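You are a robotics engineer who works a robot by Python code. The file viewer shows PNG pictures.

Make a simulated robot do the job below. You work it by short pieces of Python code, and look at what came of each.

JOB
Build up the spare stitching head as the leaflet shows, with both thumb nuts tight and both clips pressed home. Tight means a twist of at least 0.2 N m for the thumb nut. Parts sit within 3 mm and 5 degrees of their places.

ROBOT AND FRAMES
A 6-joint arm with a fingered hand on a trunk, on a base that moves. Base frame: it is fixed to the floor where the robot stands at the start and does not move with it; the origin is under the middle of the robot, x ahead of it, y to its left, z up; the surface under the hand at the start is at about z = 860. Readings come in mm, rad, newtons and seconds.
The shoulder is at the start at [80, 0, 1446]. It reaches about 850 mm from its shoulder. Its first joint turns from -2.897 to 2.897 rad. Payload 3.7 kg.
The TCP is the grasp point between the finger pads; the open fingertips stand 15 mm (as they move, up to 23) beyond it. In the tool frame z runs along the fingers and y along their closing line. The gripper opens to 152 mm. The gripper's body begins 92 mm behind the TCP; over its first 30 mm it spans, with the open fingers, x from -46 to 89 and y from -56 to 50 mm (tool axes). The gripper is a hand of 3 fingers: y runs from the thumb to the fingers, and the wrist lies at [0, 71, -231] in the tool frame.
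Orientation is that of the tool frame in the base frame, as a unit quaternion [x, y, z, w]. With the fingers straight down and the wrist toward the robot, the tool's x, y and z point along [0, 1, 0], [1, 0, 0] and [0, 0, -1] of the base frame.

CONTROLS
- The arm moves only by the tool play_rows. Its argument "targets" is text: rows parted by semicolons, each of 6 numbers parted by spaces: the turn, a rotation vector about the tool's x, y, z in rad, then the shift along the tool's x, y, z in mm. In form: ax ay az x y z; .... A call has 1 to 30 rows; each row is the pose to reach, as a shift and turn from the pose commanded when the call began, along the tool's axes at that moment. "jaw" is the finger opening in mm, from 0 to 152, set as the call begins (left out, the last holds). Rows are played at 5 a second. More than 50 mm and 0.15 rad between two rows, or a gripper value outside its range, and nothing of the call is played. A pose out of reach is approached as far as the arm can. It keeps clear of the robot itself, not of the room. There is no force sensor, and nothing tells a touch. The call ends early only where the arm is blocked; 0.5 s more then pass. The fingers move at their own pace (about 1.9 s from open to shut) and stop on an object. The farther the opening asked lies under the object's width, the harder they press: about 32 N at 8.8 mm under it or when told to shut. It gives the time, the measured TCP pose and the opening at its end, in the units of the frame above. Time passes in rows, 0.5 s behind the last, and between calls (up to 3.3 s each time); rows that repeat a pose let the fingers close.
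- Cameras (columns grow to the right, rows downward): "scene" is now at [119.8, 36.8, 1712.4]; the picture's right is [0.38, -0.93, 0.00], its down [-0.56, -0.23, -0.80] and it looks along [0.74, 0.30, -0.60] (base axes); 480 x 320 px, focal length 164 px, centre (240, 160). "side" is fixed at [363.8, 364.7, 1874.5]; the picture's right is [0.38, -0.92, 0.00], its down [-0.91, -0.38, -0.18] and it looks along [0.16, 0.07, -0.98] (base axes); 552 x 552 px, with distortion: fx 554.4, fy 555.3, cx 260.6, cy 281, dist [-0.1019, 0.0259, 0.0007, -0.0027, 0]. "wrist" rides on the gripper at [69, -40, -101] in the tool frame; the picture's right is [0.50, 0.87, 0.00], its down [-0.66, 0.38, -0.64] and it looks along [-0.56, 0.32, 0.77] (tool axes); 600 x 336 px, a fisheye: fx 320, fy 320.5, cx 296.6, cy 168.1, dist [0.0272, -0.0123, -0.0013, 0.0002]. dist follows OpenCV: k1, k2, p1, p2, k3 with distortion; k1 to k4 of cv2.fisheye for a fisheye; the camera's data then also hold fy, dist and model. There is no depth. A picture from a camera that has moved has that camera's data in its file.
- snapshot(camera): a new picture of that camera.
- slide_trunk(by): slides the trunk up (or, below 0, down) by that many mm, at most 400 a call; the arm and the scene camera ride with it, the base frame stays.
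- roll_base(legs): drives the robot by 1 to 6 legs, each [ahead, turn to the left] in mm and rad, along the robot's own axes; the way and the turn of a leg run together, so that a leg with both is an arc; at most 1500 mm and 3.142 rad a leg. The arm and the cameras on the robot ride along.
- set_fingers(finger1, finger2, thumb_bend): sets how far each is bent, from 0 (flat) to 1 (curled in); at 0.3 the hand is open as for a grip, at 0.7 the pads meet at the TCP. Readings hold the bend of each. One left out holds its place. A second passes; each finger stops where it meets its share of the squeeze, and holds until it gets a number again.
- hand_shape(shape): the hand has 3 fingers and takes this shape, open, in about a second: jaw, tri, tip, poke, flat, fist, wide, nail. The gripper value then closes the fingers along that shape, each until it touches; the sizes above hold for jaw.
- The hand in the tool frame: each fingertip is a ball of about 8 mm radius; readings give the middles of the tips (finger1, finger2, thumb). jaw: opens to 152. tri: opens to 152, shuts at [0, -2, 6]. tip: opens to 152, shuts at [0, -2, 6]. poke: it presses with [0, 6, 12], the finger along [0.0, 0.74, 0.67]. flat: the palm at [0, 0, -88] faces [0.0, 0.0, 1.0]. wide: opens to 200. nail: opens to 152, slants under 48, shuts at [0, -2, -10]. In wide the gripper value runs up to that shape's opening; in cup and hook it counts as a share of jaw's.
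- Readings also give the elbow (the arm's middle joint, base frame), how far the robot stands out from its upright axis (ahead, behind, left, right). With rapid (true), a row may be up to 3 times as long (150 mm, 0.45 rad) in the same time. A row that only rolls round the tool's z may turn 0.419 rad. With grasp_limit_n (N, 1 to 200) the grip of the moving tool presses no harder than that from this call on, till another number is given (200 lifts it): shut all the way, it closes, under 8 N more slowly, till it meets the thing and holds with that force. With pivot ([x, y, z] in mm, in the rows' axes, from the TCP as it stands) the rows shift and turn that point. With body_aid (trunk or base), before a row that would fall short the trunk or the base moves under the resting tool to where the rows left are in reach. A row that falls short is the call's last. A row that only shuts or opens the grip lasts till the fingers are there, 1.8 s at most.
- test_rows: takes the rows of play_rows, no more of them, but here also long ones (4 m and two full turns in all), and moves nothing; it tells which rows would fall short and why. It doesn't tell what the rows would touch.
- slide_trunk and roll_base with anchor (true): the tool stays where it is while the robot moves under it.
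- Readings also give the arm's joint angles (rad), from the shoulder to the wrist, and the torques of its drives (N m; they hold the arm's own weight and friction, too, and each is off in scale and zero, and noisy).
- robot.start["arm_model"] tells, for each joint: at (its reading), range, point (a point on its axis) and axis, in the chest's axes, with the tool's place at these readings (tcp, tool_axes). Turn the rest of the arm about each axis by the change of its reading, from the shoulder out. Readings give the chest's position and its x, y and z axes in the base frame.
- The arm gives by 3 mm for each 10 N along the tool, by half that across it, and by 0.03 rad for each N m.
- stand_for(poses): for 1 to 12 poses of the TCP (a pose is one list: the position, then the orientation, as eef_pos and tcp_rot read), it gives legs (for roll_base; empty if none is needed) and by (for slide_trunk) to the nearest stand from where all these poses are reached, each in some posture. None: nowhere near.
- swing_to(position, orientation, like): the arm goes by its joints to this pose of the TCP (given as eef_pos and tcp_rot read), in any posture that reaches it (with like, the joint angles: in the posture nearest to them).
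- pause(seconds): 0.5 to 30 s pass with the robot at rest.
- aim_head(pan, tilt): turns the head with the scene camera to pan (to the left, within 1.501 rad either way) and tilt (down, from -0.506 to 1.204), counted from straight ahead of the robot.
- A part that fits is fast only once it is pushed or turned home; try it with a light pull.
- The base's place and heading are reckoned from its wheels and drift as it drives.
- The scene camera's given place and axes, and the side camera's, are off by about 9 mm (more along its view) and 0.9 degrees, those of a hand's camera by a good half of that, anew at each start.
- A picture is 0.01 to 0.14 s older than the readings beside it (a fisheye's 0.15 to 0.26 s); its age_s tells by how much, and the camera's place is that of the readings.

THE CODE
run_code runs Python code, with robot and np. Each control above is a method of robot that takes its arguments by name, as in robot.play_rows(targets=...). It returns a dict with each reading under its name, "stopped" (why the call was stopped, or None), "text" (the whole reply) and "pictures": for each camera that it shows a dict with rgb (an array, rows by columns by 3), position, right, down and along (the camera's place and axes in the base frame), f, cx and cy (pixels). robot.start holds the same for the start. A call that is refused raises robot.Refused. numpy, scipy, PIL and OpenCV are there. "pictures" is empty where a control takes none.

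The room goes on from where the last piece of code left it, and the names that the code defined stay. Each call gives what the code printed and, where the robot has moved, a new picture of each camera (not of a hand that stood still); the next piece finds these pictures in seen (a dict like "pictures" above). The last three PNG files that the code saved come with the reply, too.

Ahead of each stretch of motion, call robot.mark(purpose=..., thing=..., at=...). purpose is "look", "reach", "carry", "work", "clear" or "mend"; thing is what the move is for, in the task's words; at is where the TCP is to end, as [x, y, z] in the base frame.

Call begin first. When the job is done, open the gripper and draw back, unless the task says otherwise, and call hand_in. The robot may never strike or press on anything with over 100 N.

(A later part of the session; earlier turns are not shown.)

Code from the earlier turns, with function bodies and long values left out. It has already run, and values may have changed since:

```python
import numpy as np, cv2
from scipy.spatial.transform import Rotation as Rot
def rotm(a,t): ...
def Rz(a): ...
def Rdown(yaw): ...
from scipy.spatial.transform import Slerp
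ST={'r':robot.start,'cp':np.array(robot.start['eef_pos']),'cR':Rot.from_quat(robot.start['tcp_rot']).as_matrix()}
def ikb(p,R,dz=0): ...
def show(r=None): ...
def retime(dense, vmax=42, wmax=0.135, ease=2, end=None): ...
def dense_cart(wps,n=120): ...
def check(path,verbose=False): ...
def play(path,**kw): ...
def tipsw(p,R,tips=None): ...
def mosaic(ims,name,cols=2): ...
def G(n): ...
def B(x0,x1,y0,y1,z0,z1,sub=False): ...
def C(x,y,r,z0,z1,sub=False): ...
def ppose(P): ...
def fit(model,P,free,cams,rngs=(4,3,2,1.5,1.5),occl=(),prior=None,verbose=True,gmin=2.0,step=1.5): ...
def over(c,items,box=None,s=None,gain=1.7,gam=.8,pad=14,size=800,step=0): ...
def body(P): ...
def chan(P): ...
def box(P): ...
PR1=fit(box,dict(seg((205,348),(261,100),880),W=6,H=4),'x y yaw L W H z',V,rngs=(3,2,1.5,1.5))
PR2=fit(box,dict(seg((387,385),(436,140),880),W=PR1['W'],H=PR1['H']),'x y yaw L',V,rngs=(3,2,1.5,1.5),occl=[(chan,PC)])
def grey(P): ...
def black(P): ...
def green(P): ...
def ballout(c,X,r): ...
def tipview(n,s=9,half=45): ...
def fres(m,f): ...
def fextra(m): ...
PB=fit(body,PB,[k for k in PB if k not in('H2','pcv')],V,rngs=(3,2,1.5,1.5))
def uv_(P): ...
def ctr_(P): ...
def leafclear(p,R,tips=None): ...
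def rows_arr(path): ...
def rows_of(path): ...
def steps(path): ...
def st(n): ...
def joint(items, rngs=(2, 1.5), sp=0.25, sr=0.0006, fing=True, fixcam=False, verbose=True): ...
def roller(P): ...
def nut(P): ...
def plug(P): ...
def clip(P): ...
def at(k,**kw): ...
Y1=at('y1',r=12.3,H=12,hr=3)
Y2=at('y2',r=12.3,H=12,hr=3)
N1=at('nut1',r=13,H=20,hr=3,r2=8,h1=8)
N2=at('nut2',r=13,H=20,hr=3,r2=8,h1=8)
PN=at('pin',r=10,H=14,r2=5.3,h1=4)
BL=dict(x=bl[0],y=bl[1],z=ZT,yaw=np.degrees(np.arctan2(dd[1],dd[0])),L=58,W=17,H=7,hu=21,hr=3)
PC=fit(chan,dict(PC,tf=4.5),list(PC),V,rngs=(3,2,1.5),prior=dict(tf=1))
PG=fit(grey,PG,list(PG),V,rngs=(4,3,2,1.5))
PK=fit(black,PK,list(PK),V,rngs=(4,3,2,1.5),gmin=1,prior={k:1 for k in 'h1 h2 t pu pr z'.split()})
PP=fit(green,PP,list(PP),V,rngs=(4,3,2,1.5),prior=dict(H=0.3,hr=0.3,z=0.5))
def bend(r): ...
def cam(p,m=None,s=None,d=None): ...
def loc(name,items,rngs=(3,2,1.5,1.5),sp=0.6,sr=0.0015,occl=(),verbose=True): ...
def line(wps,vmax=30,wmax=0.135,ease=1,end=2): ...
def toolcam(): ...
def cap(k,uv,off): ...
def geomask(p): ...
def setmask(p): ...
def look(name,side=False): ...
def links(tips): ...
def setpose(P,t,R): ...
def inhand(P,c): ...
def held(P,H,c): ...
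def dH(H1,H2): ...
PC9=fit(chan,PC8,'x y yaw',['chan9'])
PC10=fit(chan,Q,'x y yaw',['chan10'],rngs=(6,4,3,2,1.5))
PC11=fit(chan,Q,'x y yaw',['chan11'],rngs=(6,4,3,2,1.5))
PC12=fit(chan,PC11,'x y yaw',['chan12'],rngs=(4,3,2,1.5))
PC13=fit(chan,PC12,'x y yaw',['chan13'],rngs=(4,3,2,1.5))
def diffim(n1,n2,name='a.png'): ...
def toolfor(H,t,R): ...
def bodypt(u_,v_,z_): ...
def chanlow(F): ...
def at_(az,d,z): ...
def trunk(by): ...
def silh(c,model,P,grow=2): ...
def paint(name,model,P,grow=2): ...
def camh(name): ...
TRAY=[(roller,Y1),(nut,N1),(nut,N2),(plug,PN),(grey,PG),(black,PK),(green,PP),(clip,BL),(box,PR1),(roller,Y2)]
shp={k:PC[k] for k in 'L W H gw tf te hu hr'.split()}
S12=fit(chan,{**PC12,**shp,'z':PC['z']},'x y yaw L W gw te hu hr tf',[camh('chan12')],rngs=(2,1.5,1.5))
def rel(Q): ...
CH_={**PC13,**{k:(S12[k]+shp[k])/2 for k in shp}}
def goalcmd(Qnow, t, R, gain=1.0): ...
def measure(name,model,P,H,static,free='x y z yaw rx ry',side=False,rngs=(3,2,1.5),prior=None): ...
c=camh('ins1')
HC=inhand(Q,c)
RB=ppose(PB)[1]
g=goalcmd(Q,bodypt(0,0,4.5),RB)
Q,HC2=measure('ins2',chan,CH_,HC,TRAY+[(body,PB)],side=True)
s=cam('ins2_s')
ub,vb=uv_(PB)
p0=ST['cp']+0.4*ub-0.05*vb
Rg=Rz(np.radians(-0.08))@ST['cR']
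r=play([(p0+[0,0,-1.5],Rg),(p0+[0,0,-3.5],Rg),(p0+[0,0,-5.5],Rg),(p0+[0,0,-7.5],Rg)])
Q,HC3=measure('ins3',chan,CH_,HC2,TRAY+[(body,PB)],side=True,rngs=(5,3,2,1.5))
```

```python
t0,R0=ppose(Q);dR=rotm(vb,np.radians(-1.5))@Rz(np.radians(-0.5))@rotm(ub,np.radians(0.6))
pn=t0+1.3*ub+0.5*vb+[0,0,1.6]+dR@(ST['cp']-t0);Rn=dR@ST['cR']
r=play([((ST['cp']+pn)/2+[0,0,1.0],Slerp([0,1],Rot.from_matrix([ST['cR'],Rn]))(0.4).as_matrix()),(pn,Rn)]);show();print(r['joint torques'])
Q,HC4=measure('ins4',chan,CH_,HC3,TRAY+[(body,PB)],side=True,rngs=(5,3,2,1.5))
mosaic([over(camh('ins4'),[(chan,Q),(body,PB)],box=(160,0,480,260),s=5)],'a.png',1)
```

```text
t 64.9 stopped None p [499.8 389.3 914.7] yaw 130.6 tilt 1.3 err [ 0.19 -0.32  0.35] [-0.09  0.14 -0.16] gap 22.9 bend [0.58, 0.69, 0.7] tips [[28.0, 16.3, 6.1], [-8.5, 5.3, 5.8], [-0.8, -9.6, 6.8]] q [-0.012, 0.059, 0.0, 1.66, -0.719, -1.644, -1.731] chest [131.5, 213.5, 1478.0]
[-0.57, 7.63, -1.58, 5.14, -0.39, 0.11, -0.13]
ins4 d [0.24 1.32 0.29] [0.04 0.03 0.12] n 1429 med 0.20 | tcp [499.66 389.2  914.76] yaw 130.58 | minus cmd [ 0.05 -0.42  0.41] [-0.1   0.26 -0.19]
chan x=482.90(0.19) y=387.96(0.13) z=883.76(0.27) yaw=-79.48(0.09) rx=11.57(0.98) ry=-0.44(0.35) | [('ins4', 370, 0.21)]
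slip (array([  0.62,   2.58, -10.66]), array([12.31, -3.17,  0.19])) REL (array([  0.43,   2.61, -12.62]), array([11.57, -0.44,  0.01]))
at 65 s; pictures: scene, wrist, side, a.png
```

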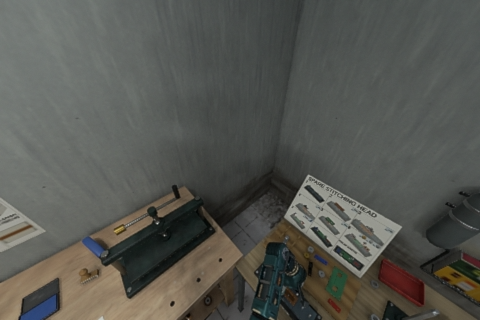

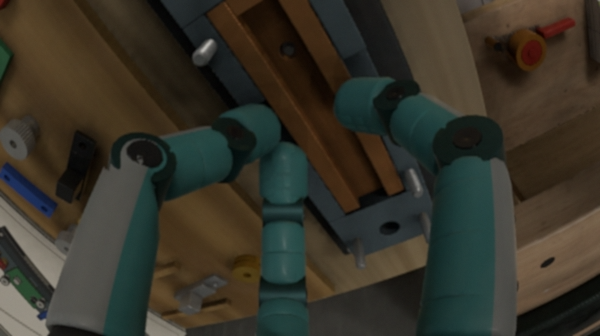

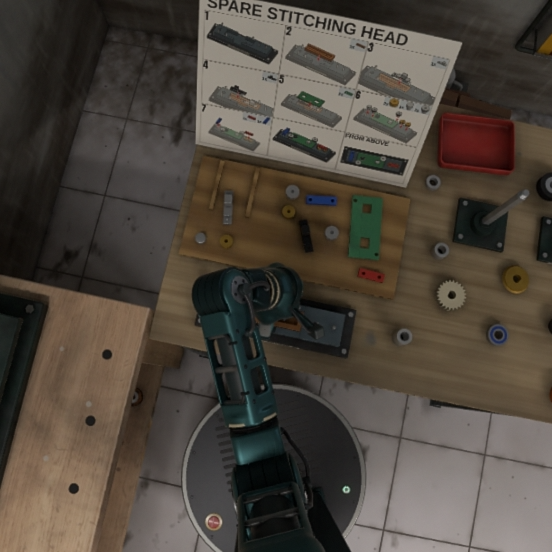

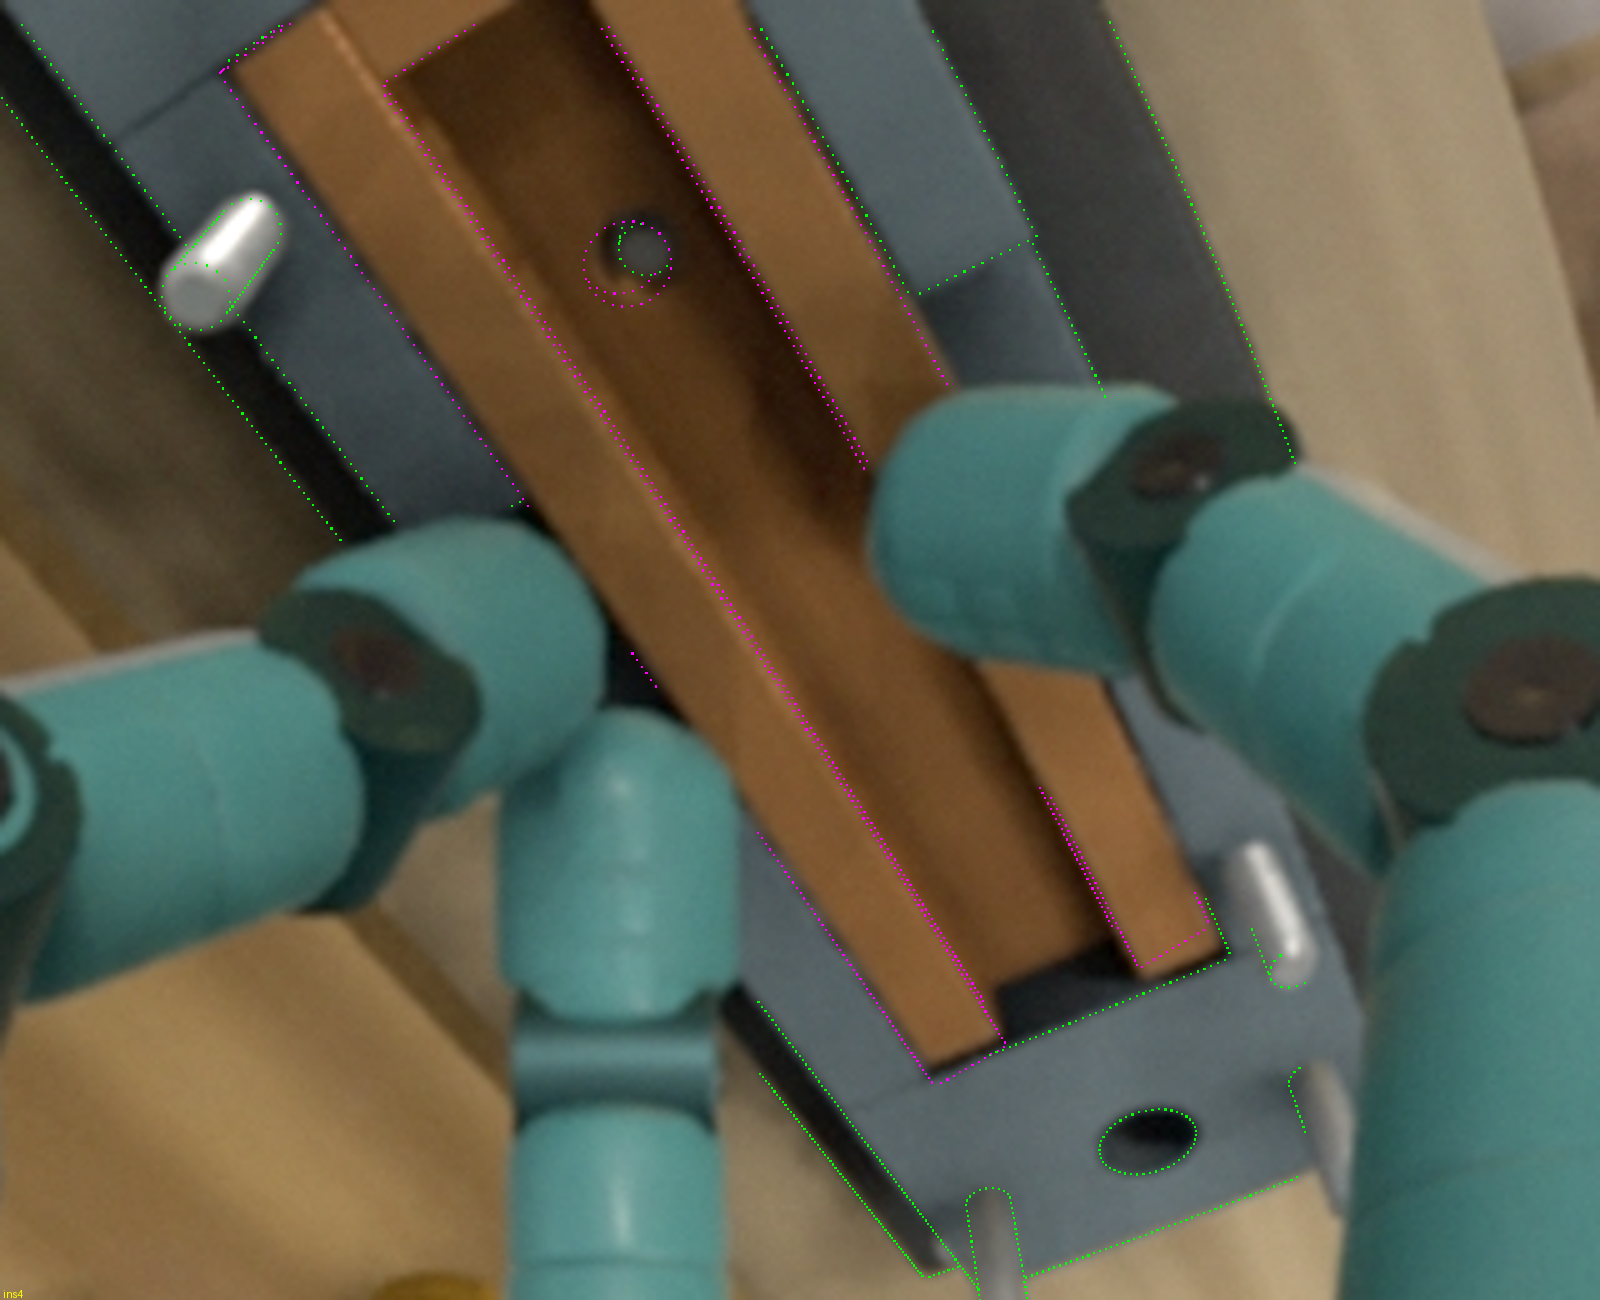

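```python
QC=setpose(CH_,bodypt(0,0,-12.8),RB);paint('ins4',chan,QC,1);loc('ins4',TRAY+[(body,PB)])
QC=fit(chan,QC,'x y z yaw rx ry',[camh('ins4')],rngs=(3,2,1.5),occl=[(body,PB)]);print(rel(QC),'top below rim',rel(QC)[0][2]+QC['H'])
mosaic([over(camh('ins4'),[(chan,QC),(body,PB)],box=(160,0,480,260),s=5)],'a.png',1)
```

```text
ins4 d [0.25 1.32 0.29] [0.03 0.03 0.12] n 1445 med 0.20 | tcp [499.66 389.21 914.76] yaw 130.58 | minus cmd [ 0.05 -0.41  0.41] [-0.11  0.26 -0.19]
chan x=481.02(0.13) y=388.07(0.14) z=882.06(0.30) yaw=-79.35(0.06) rx=1.63(0.53) ry=0.36(0.22) | [('ins4', 310, 0.19)]
(array([ -0.01,   0.78, -14.32]), array([1.63, 0.36, 0.13])) top below rim -2.1035575438232126
at 65 s; pictures: a.png
```

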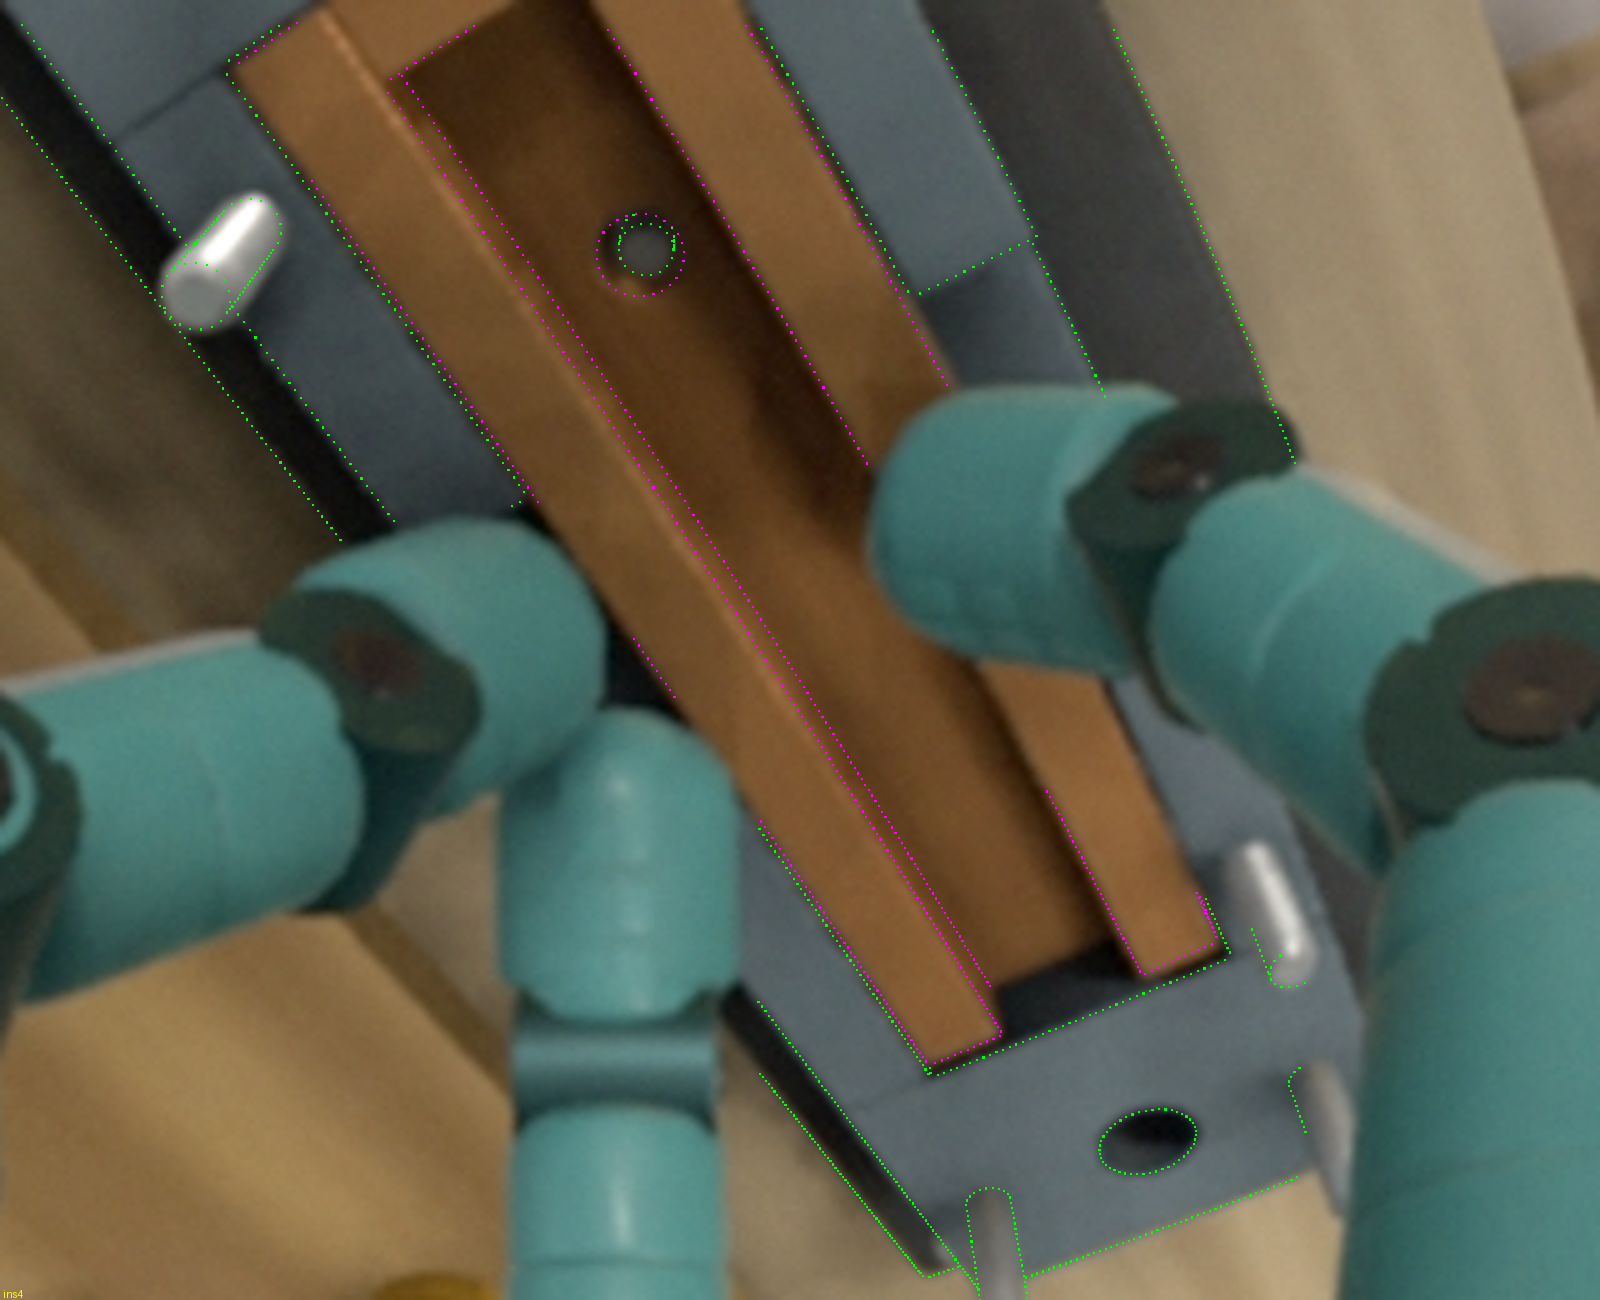

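```python
QC=setpose(CH_,bodypt(0.1,0,-12.9),RB)
loc('chan11',[(grey,PG),(box,PR1),(body,PB),(chan,PC11)]);loc('chan9',[(grey,PG),(box,PR1),(body,PB),(plug,PN),(black,PK),(chan,PC9)])
mosaic([over(v_,[(grey,PG)],gain=1.8,size=560,pad=8) for v_ in('chan10','chan11','turn1','chan1','chan2','tray1')],'a.png',3)
mosaic([over(v_,[(black,PK)],gain=3,gam=.6,size=560,pad=8) for v_ in('chan1','chan2','chan14','ins1','ins2','tray1')],'b.png',3)
```

```text
chan11 d [-0.11 -0.45 -1.31] [-0.14  0.1   0.  ] n 1276 med 0.28 | tcp [579.49 475.87 885.29] yaw -140.56 | minus cmd [ 79.88  86.25 -29.06] [ 0.38  1.68 88.67]
chan9 d [ 0.31 -0.26  1.  ] [-0.14  0.08  0.02] n 1352 med 0.24 | tcp [619.73 493.21 885.16] yaw -140.58 | minus cmd [120.12 103.59 -29.19] [ 0.18  1.4  88.64]
at 65 s; pictures: a.png, b.png
```

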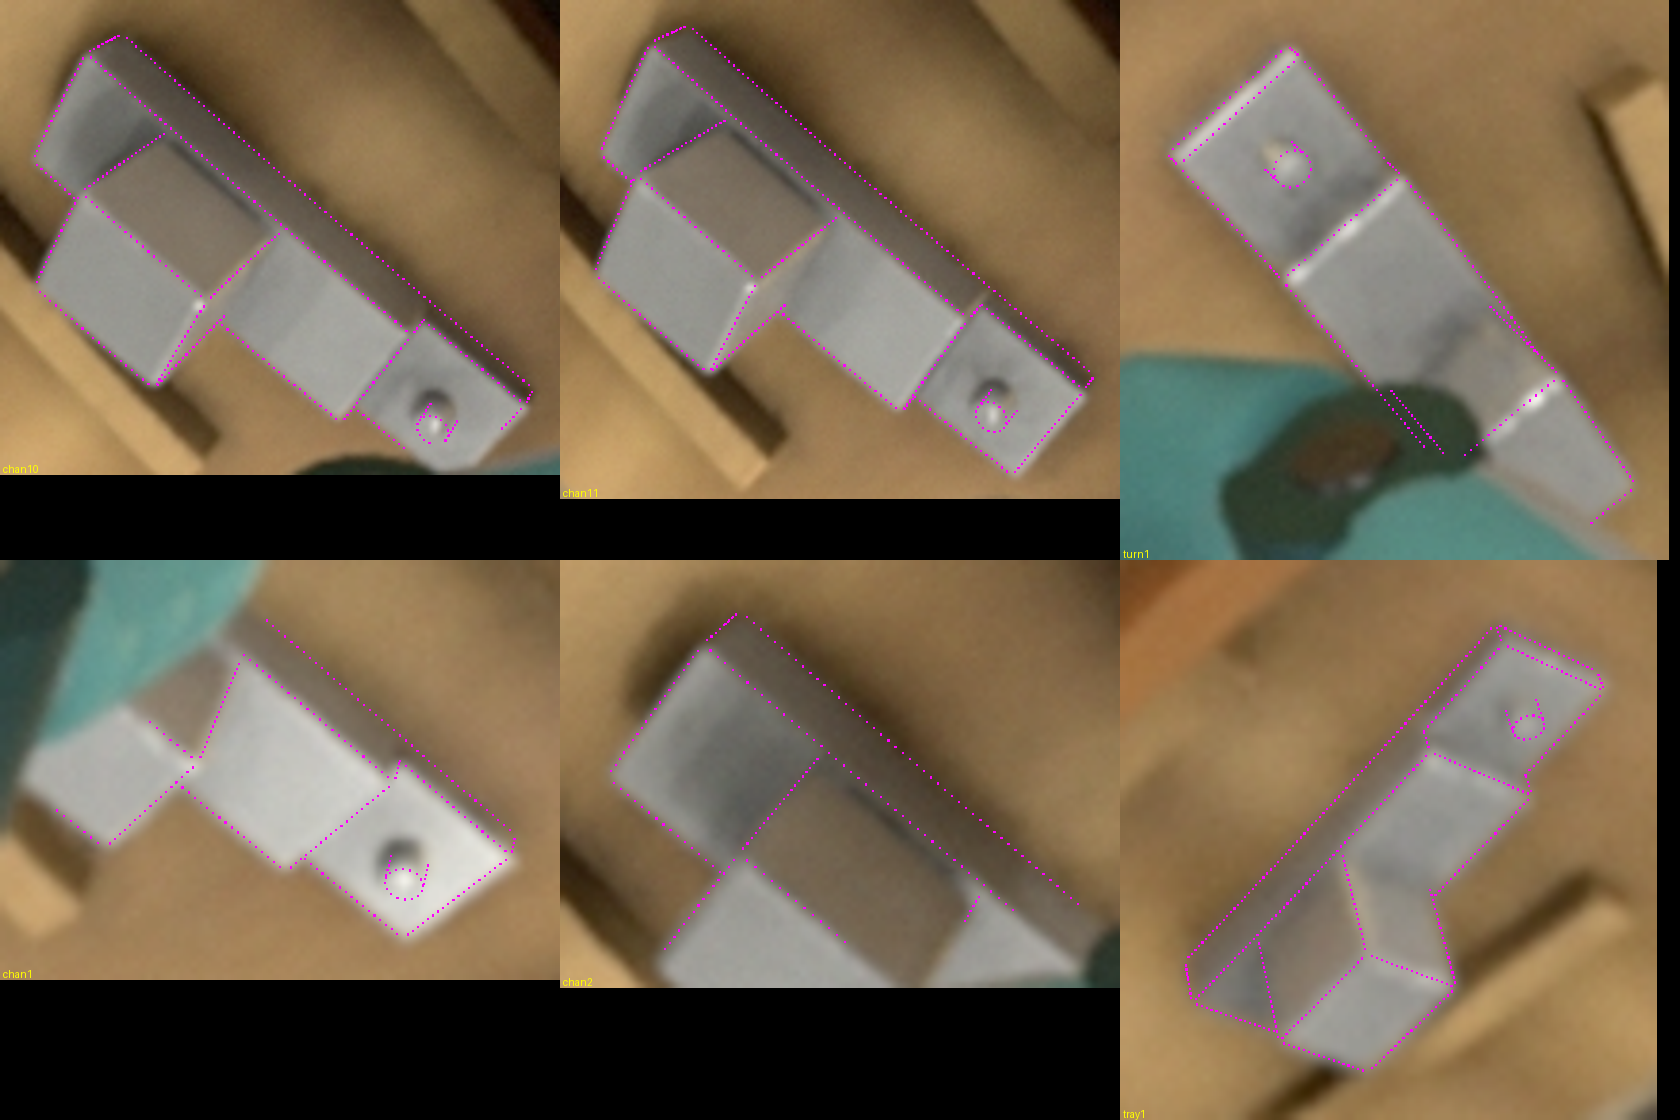

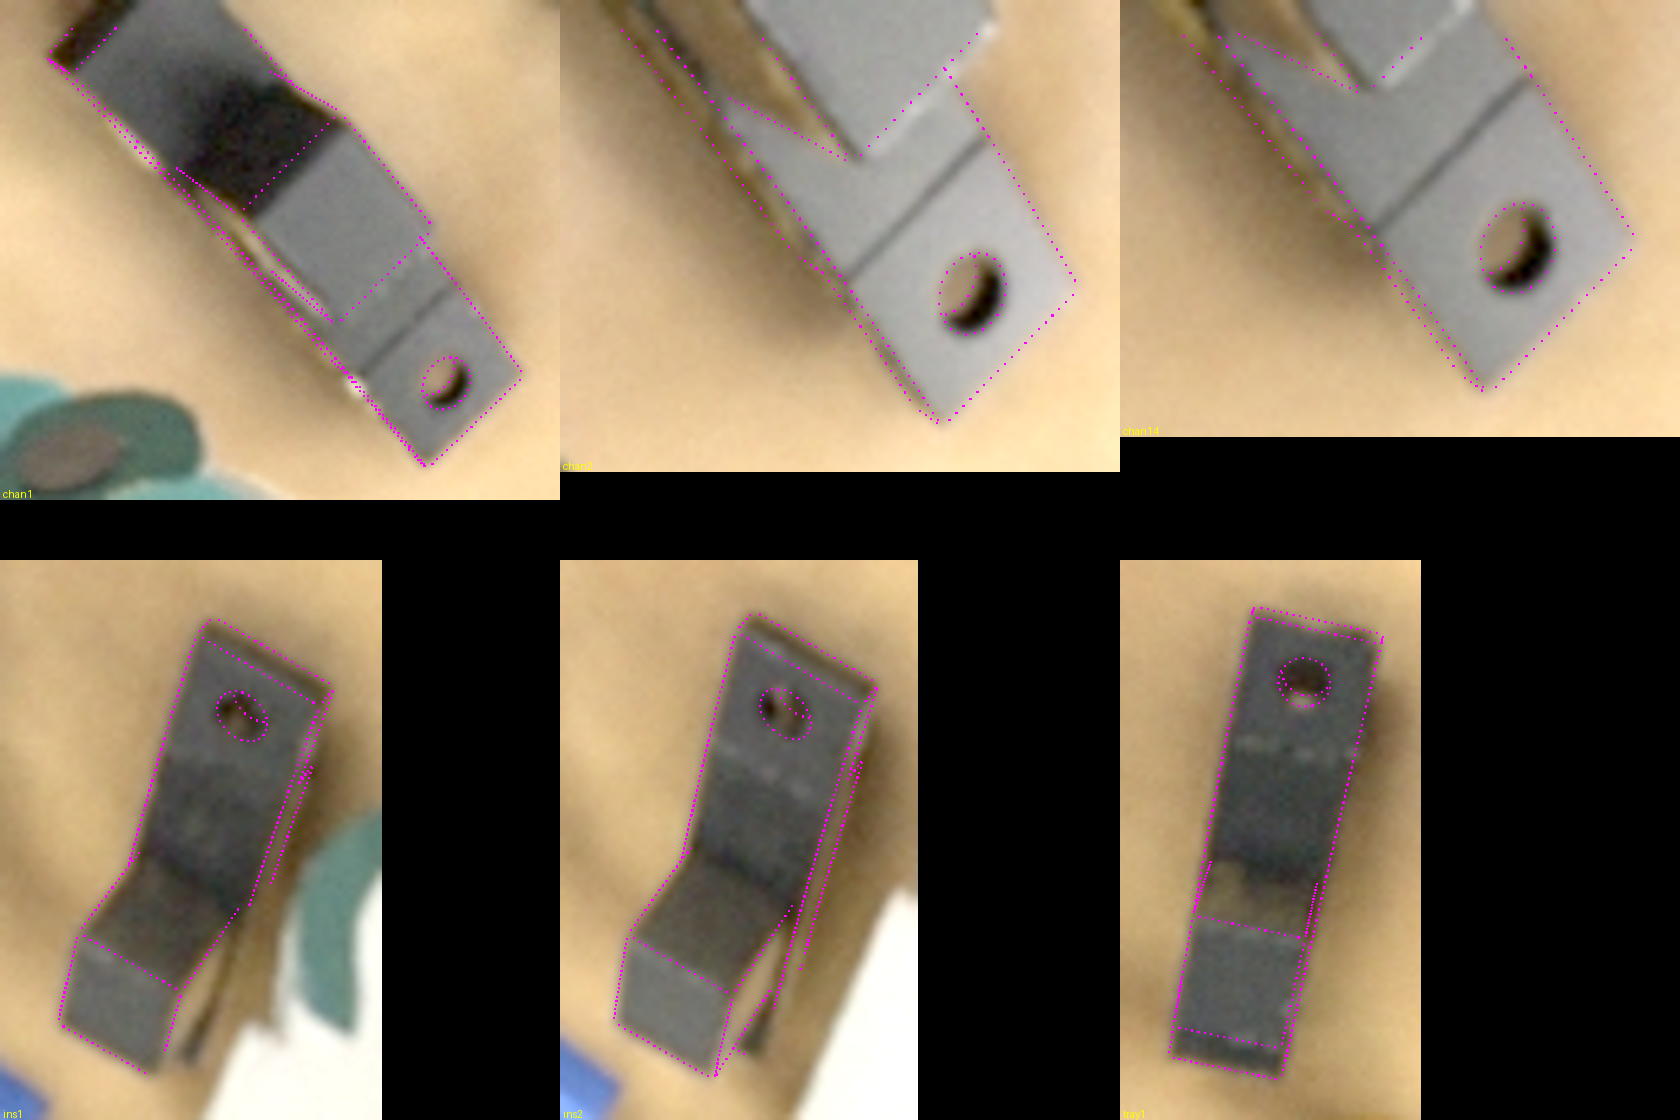

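```python
def grey(P):
    l=P['L']/2;w=P['W']/2
    return [B(-l,l,-w,w,0,P['h1']),B(-l+P['t'],l,-w,w,0,P['h2']),B(P['a'],P['b'],-P['lw']/2,P['lw']/2,0,P['h3']),C(-l+P['pu'],0,P['pr'],0,P['ph'])]
PG.update(pr=2.2,ph=5.8,pu=6.8,b=18.4)
PG.update(fit(grey,PG,'x y yaw L W h1 h2 h3 t a b lw pu pr ph',['over1','tray1','chan1','chan2','turn1','ins1','ins2','chan14','chan10','chan11','chan12','chan9'],rngs=(1.5,1.5,1.2),prior=dict(pr=.5,ph=.5)))
PK.update(z=868.8,h2=7.2,h3=22.9,a=0.8,b=16.4)
PK.update(fit(black,PK,'x y yaw L W h1 h2 h3 a b lw pu pr',['over1','tray1','chan1','chan2','turn1','ins1','ins2','ins3','chan14','chan12','chan9'],rngs=(1.5,1.5,1.2),gmin=1))
TRAY=[(roller,Y1),(nut,N1),(nut,N2),(plug,PN),(black,PK),(green,PP),(clip,BL),(box,PR1),(roller,Y2)]
def lugc(P): return ctr_(P)+uv_(P)[0]*(P['a']+P['b'])/2
for Y in (200.3,197,194):
    print(Y,[ikb(lugc(PG)+[0,0,h],Rdown(np.radians(Y))).round(2) for h in (25,48)],[ikb(bodypt(30.3,0,h),Rdown(np.radians(Y-99.8))).round(2) for h in (17,50)])
```

```text
grey x=642.63(0.05) y=536.76(0.04) yaw=20.26(0.06) L=64.06(0.11) W=16.16(0.06) h1=3.43(0.10) h2=7.05(0.06) h3=22.82(0.07) t=14.99(0.13) a=1.54(0.09) b=18.97(0.07) lw=13.94(0.10) pu=6.67(0.14) pr=1.39(0.08) ph=6.86(0.19) | [('over1', 267, 0.21), ('tray1', 274, 0.23), ('chan1', 142, 0.28), ('chan2', 118, 0.23), ('turn1', 139, 0.19), ('ins1', 266, 0.27), ('ins2', 261, 0.3), ('chan14', 175, 0.32), ('chan10', 259, 0.28), ('chan11', 262, 0.36), ('chan12', 133, 0.25), ('chan9', 120, 0.32)]
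black x=646.79(0.05) y=379.17(0.04) yaw=33.03(0.07) L=62.65(0.13) W=15.55(0.05) h1=4.48(0.11) h2=7.64(0.06) h3=22.64(0.09) a=1.23(0.10) b=17.31(0.21) lw=13.48(0.08) pu=6.87(0.10) pr=3.04(0.04) | [('over1', 270, 0.07), ('tray1', 260, 0.11), ('chan1', 256, 0.16), ('chan2', 146, 0.22), ('turn1', 68, 0.31), ('ins1', 195, 0.1), ('ins2', 248, 0.12), ('ins3', 250, 0.12), ('chan14', 120, 0.28), ('chan12', 133, 0.29), ('chan9', 143, 0.23)]
200.3 [array([ 0.04,  0.58,  0.  ,  0.78, -0.23, -0.69, -2.79]), array([ 0.04,  0.55,  0.  ,  0.93, -0.2 , -0.81, -2.83])] [array([ 0.08,  0.07,  0.  ,  1.65, -0.69, -1.92, -1.39]), array([ 0.08,  0.08,  0.  ,  1.76, -0.73, -2.01, -1.47])]
197 [array([ 0.03,  0.59,  0.  ,  0.77, -0.29, -0.7 , -2.69]), array([ 0.03,  0.55,  0.  ,  0.92, -0.26, -0.82, -2.74])] [array([ 0.08,  0.08,  0.  ,  1.63, -0.68, -1.95, -1.34]), array([ 0.08,  0.09,  0.  ,  1.75, -0.72, -2.04, -1.43])]
194 [array([ 0.02,  0.59,  0.  ,  0.76, -0.34, -0.72, -2.6 ]), array([ 0.02,  0.56,  0.  ,  0.91, -0.31, -0.83, -2.66])] [array([ 0.09,  0.09,  0.  ,  1.62, -0.68, -1.97, -1.3 ]), array([ 0.09,  0.1 ,  0.  ,  1.74, -0.71, -2.07, -1.39])]
at 65 s; pictures: none, as the robot has not moved
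```

```python
def go(wps,vmax=36,wmax=0.14,ease=1,end=2,**kw):
    path=retime(dense_cart(wps),vmax,wmax,ease,end);m=check(path);assert m>0.0,('margin',m);assert len(path)<=30,len(path)
    r=play(path,**kw);show();return r
def RY(y): return Rdown(np.radians(y))
gl=lugc(PG);gl[2]=868.8+19.0+6.2
robot.mark(purpose='reach',thing='grey slider (step 3)',at=gl.round().tolist())
go([(ST['cp']+[6,6,16],RY(134)),((ST['cp']+gl)/2+[0,0,32],RY(165)),(gl+[0,0,19],RY(200.3))],jaw=34,grasp_limit_n=20)
look('g1');c=loc('g1',TRAY+[(grey,PG),(body,PB)]);print((tipsw(c['tp'],c['tR'])-ctr_(PG))@ppose(PG)[1])
Q=fit(grey,PG,'x y yaw',['g1'])
mosaic([over('g1',[(grey,PG)]+TRAY,box=(0,0,600,336),s=2.8)],'a.png',1)
```

```text
t 67.5 stopped None p [653.5 539.3 913.6] yaw -160.1 tilt 0.4 err [ 1.25 -1.02  0.6 ] [-0.41  0.01 -0.35] gap 35.2 bend [0.61, 0.61, 0.6] tips [[21.8, 13.3, 5.6], [-21.1, 13.0, 6.6], [0.0, -26.3, 6.6]] q [0.04, 0.565, 0.0, 0.888, -0.22, -0.785, -2.808] chest [131.5, 213.8, 1478.0]
g1 d [-0.46 -0.29  0.61] [-0.06  0.09 -0.15] n 797 med 0.29 | tcp [652.54 537.75 912.66] yaw -160.25 | minus cmd [ 0.29 -2.56 -0.34] [-0.53  0.15 -0.55]
[[ -3.88 -24.23  38.45]
 [ -3.2   18.66  37.12]
 [ 35.91  -2.79  37.06]]
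grey x=642.52(0.11) y=536.80(0.12) yaw=20.23(0.32) | [('g1', 193, 0.39)]
at 68 s; pictures: scene, wrist, side, a.png
```

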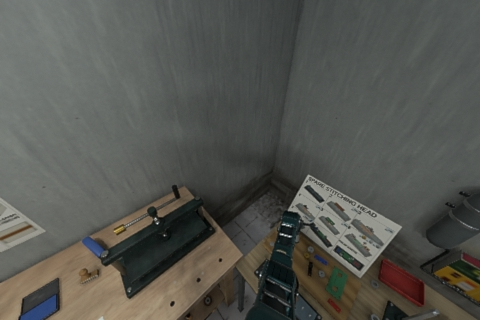

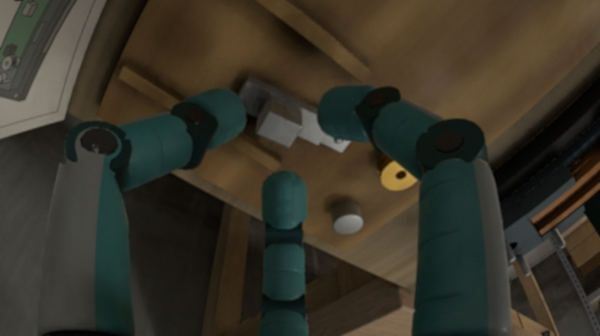

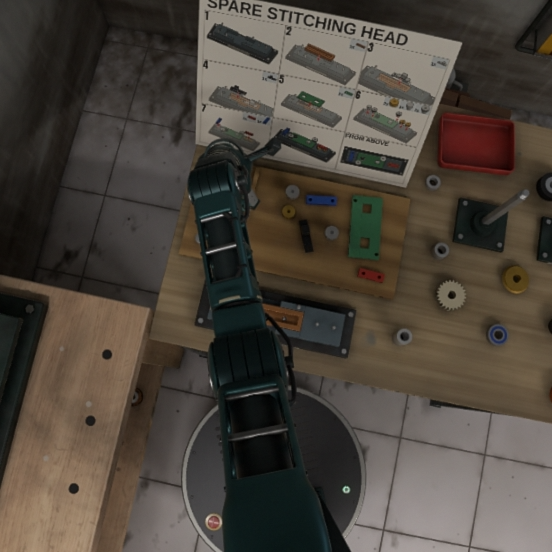

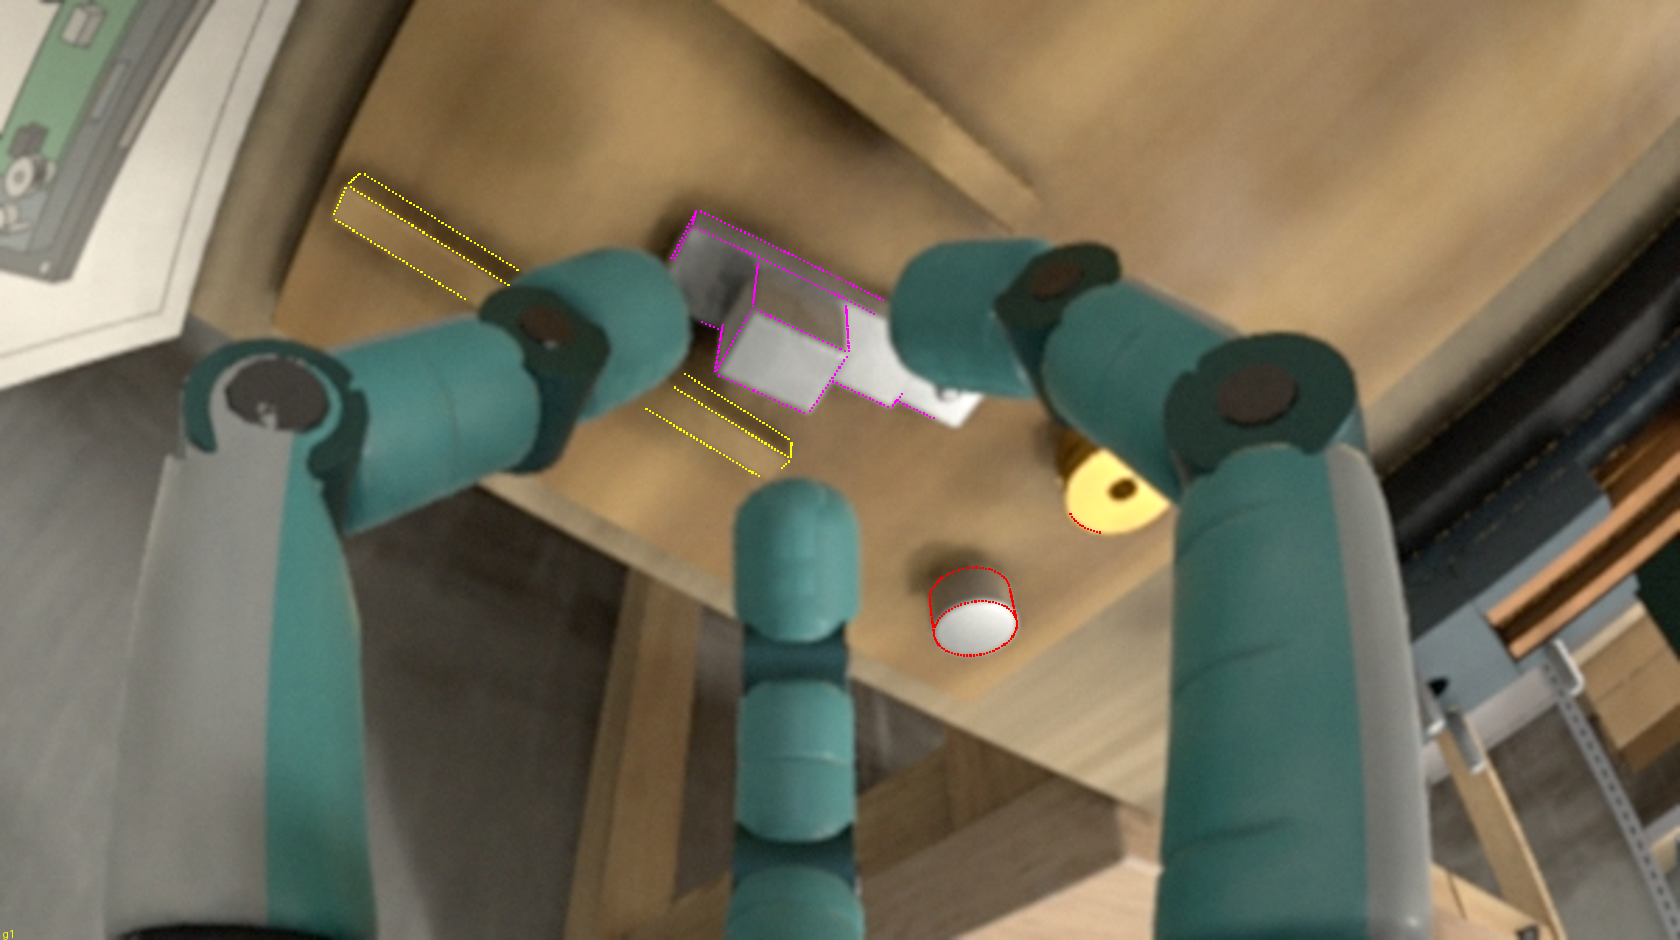

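```python
err=c['tp']-ST['cp'];g=gl-0.85*err*[1,1,0]+0.3*uv_(PG)[0]*-1
go([(g+[0,0,9],RY(200.6)),(g,RY(200.6))],vmax=7,end=1)
r=play([(ST['cp'],ST['cR'])],jaw=8);show()
look('g2');c=loc('g2',TRAY+[(body,PB),(box,PR2)],occl=[(grey,PG)]);PG2=fit(grey,PG,'x y yaw',[camh('g2')],rngs=(4,3,2,1.5));print((tipsw(c['tp'],c['tR'])-ctr_(PG2))@ppose(PG2)[1])
mosaic([over('g2',[(grey,PG2)],box=(180,50,420,200),s=6.5)],'a.png',1)
```

```text
t 68.6 stopped None p [651.8 542.4 894. ] yaw -159.6 tilt 0.4 err [0.08 0.01 0.  ] [-0.41  0.01 -0.24] gap 35.2 bend [0.61, 0.61, 0.6] tips [[21.8, 13.3, 5.6], [-21.1, 13.0, 6.6], [0.0, -26.3, 6.6]] q [0.035, 0.595, 0.0, 0.759, -0.244, -0.688, -2.775] chest [131.4, 213.5, 1478.0]
t 69.9 stopped None p [651.7 542.3 893.7] yaw -159.6 tilt 0.4 err [-0.02 -0.09 -0.3 ] [-0.41  0.01 -0.24] gap 17.3 bend [0.67, 0.68, 0.66] tips [[11.9, 7.4, 4.9], [-11.5, 6.6, 5.5], [0.1, -12.8, 3.9]] q [0.035, 0.593, 0.0, 0.761, -0.244, -0.688, -2.775] chest [131.5, 213.6, 1478.0]
g2 d [-0.02 -1.09  0.29] [-0.08  0.01 -0.09] n 745 med 0.28 | tcp [651.49 541.81 892.55] yaw -159.74 | minus cmd [-0.23 -0.58 -1.45] [-0.4   0.05 -0.34]
grey x=641.92(0.26) y=534.86(0.53) yaw=20.46(1.36) | [('g2', 56, 0.21)]
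[[ 3.94 -8.73 18.9 ]
 [ 4.82 14.66 18.15]
 [24.19  3.   19.76]]
at 70 s; pictures: scene, wrist, side, a.png
```

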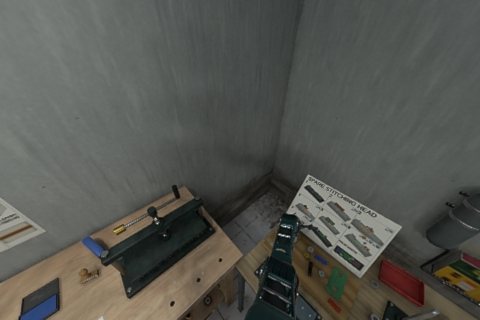

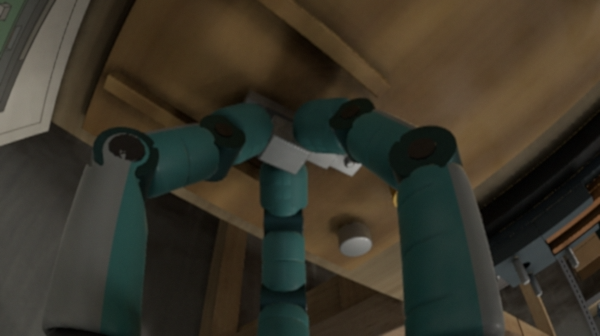

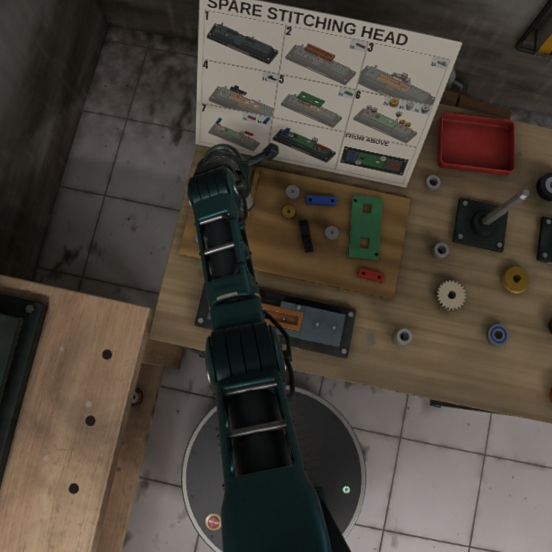

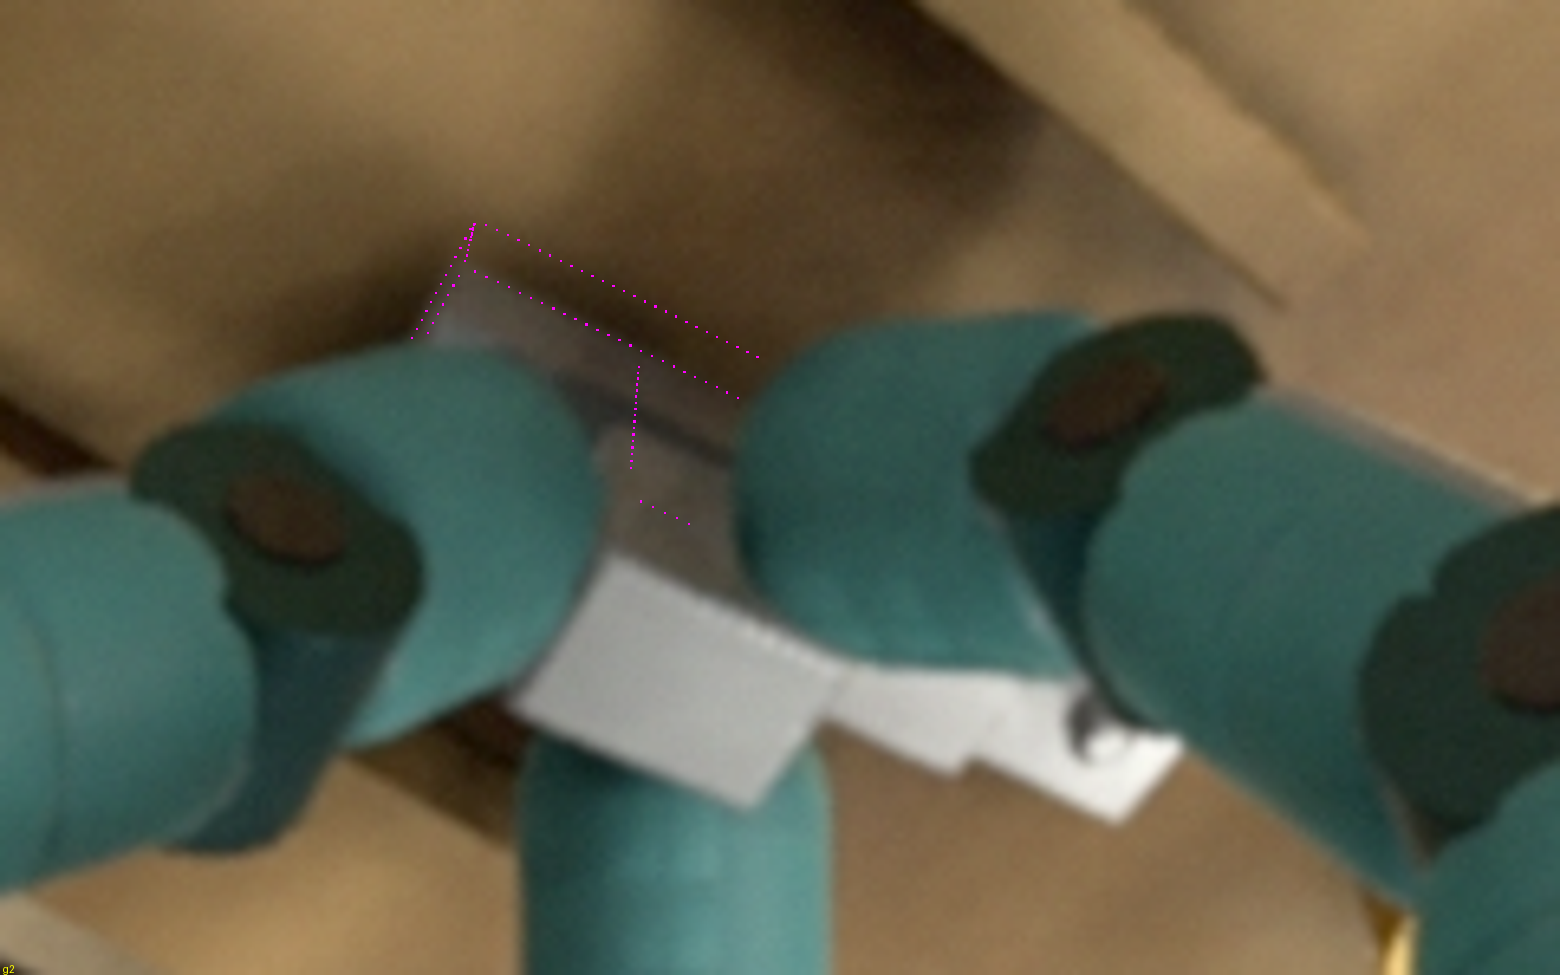

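```python
import inspect
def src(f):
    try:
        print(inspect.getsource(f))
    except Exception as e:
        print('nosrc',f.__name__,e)
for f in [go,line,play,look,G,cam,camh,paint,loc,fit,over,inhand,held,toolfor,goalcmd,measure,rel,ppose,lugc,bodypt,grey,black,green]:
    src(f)
```

```text
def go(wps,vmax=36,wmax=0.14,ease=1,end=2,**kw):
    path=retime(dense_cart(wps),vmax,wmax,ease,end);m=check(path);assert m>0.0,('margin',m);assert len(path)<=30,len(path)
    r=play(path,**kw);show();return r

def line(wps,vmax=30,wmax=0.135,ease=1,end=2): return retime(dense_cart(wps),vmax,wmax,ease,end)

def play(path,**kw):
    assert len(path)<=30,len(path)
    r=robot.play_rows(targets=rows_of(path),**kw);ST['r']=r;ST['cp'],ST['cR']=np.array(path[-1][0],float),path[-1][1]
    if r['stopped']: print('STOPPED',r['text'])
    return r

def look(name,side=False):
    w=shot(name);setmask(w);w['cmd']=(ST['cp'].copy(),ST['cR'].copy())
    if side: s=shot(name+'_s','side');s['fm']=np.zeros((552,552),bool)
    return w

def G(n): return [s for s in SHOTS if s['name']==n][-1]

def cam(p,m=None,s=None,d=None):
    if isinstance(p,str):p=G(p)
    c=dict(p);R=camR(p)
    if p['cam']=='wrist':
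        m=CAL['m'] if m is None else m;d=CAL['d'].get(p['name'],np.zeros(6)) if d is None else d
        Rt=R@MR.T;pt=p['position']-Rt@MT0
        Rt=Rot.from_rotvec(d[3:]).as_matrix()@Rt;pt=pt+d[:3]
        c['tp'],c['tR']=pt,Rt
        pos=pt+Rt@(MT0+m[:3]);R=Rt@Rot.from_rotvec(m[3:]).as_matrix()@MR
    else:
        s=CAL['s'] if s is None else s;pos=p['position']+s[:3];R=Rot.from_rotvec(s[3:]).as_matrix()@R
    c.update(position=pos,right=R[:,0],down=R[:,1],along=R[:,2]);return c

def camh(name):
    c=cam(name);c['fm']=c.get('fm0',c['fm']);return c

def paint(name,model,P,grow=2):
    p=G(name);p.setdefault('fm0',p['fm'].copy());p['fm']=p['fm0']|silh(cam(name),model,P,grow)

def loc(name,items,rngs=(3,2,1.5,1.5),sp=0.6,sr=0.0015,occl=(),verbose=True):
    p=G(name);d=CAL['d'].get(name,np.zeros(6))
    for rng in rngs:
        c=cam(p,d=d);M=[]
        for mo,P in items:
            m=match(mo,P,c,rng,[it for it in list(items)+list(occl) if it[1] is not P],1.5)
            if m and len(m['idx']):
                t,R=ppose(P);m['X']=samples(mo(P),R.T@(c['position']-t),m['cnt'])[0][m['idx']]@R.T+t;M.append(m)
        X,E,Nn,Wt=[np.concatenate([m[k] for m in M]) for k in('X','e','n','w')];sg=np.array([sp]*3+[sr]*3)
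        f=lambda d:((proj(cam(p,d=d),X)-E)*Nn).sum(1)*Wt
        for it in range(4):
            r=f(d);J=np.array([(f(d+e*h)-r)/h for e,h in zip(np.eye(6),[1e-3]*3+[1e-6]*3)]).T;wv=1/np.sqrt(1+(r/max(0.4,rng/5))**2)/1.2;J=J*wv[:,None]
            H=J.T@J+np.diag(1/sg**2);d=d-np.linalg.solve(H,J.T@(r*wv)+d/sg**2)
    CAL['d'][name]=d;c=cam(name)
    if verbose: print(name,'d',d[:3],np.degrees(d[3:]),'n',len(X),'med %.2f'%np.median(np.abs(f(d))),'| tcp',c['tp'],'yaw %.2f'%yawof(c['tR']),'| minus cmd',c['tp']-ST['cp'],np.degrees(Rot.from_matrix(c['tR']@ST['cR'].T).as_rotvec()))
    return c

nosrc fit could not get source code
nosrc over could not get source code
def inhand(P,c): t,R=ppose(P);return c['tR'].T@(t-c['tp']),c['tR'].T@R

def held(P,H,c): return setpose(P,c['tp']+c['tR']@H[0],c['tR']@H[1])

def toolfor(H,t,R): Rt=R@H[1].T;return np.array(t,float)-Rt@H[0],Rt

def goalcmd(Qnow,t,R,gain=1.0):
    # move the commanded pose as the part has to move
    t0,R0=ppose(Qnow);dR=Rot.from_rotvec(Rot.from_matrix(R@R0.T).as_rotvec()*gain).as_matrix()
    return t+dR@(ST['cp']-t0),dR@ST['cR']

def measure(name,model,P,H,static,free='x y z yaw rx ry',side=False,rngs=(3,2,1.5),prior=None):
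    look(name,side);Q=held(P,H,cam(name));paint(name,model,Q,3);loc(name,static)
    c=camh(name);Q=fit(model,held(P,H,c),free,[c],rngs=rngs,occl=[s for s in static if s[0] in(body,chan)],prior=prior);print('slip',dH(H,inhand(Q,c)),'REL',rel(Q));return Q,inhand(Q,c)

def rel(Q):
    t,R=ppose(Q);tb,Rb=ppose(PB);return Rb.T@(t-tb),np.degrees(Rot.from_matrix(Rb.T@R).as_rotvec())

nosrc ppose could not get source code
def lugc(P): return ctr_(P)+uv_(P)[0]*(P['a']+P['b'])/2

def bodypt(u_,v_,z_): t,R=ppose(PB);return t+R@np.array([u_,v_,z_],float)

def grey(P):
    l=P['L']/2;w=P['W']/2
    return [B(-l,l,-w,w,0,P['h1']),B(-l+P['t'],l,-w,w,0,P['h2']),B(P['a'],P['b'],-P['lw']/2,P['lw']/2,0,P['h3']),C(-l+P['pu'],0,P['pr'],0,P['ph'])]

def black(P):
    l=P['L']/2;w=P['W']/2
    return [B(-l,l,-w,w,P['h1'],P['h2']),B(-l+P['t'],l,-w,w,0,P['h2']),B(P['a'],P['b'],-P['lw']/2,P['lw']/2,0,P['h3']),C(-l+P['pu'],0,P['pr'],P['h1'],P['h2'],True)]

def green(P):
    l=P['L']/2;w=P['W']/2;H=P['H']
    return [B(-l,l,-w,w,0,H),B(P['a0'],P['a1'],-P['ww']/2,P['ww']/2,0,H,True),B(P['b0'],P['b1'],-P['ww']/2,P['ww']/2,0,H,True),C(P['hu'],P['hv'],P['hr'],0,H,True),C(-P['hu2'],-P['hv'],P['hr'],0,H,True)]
at 70 s; pictures: none, as the robot has not moved
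```

```python
c=cam('g2')
print(c.keys())
im=over(c,[(grey,PG)],box=(220,100,400,220),s=6)
print(type(im))
im.save('a.png') if hasattr(im,'save') else None
im2=over(c,[],box=(220,100,400,220),s=6)
im2.save('b.png')
```

```text
dict_keys(['position', 'right', 'down', 'along', 'f', 'cx', 'cy', 'fy', 'dist', 'model', 'age_s', 'rgb', 'name', 'cam', 'read', 'last', 'fm', 'cmd', 'tp', 'tR'])
<class 'numpy.ndarray'>
Traceback (most recent call last):
  File "code73", line 6, in <module>
    im2=over(c,[],box=(220,100,400,220),s=6)
ValueError: need at least one array to concatenate
at 70 s; pictures: none, as the robot has not moved
```

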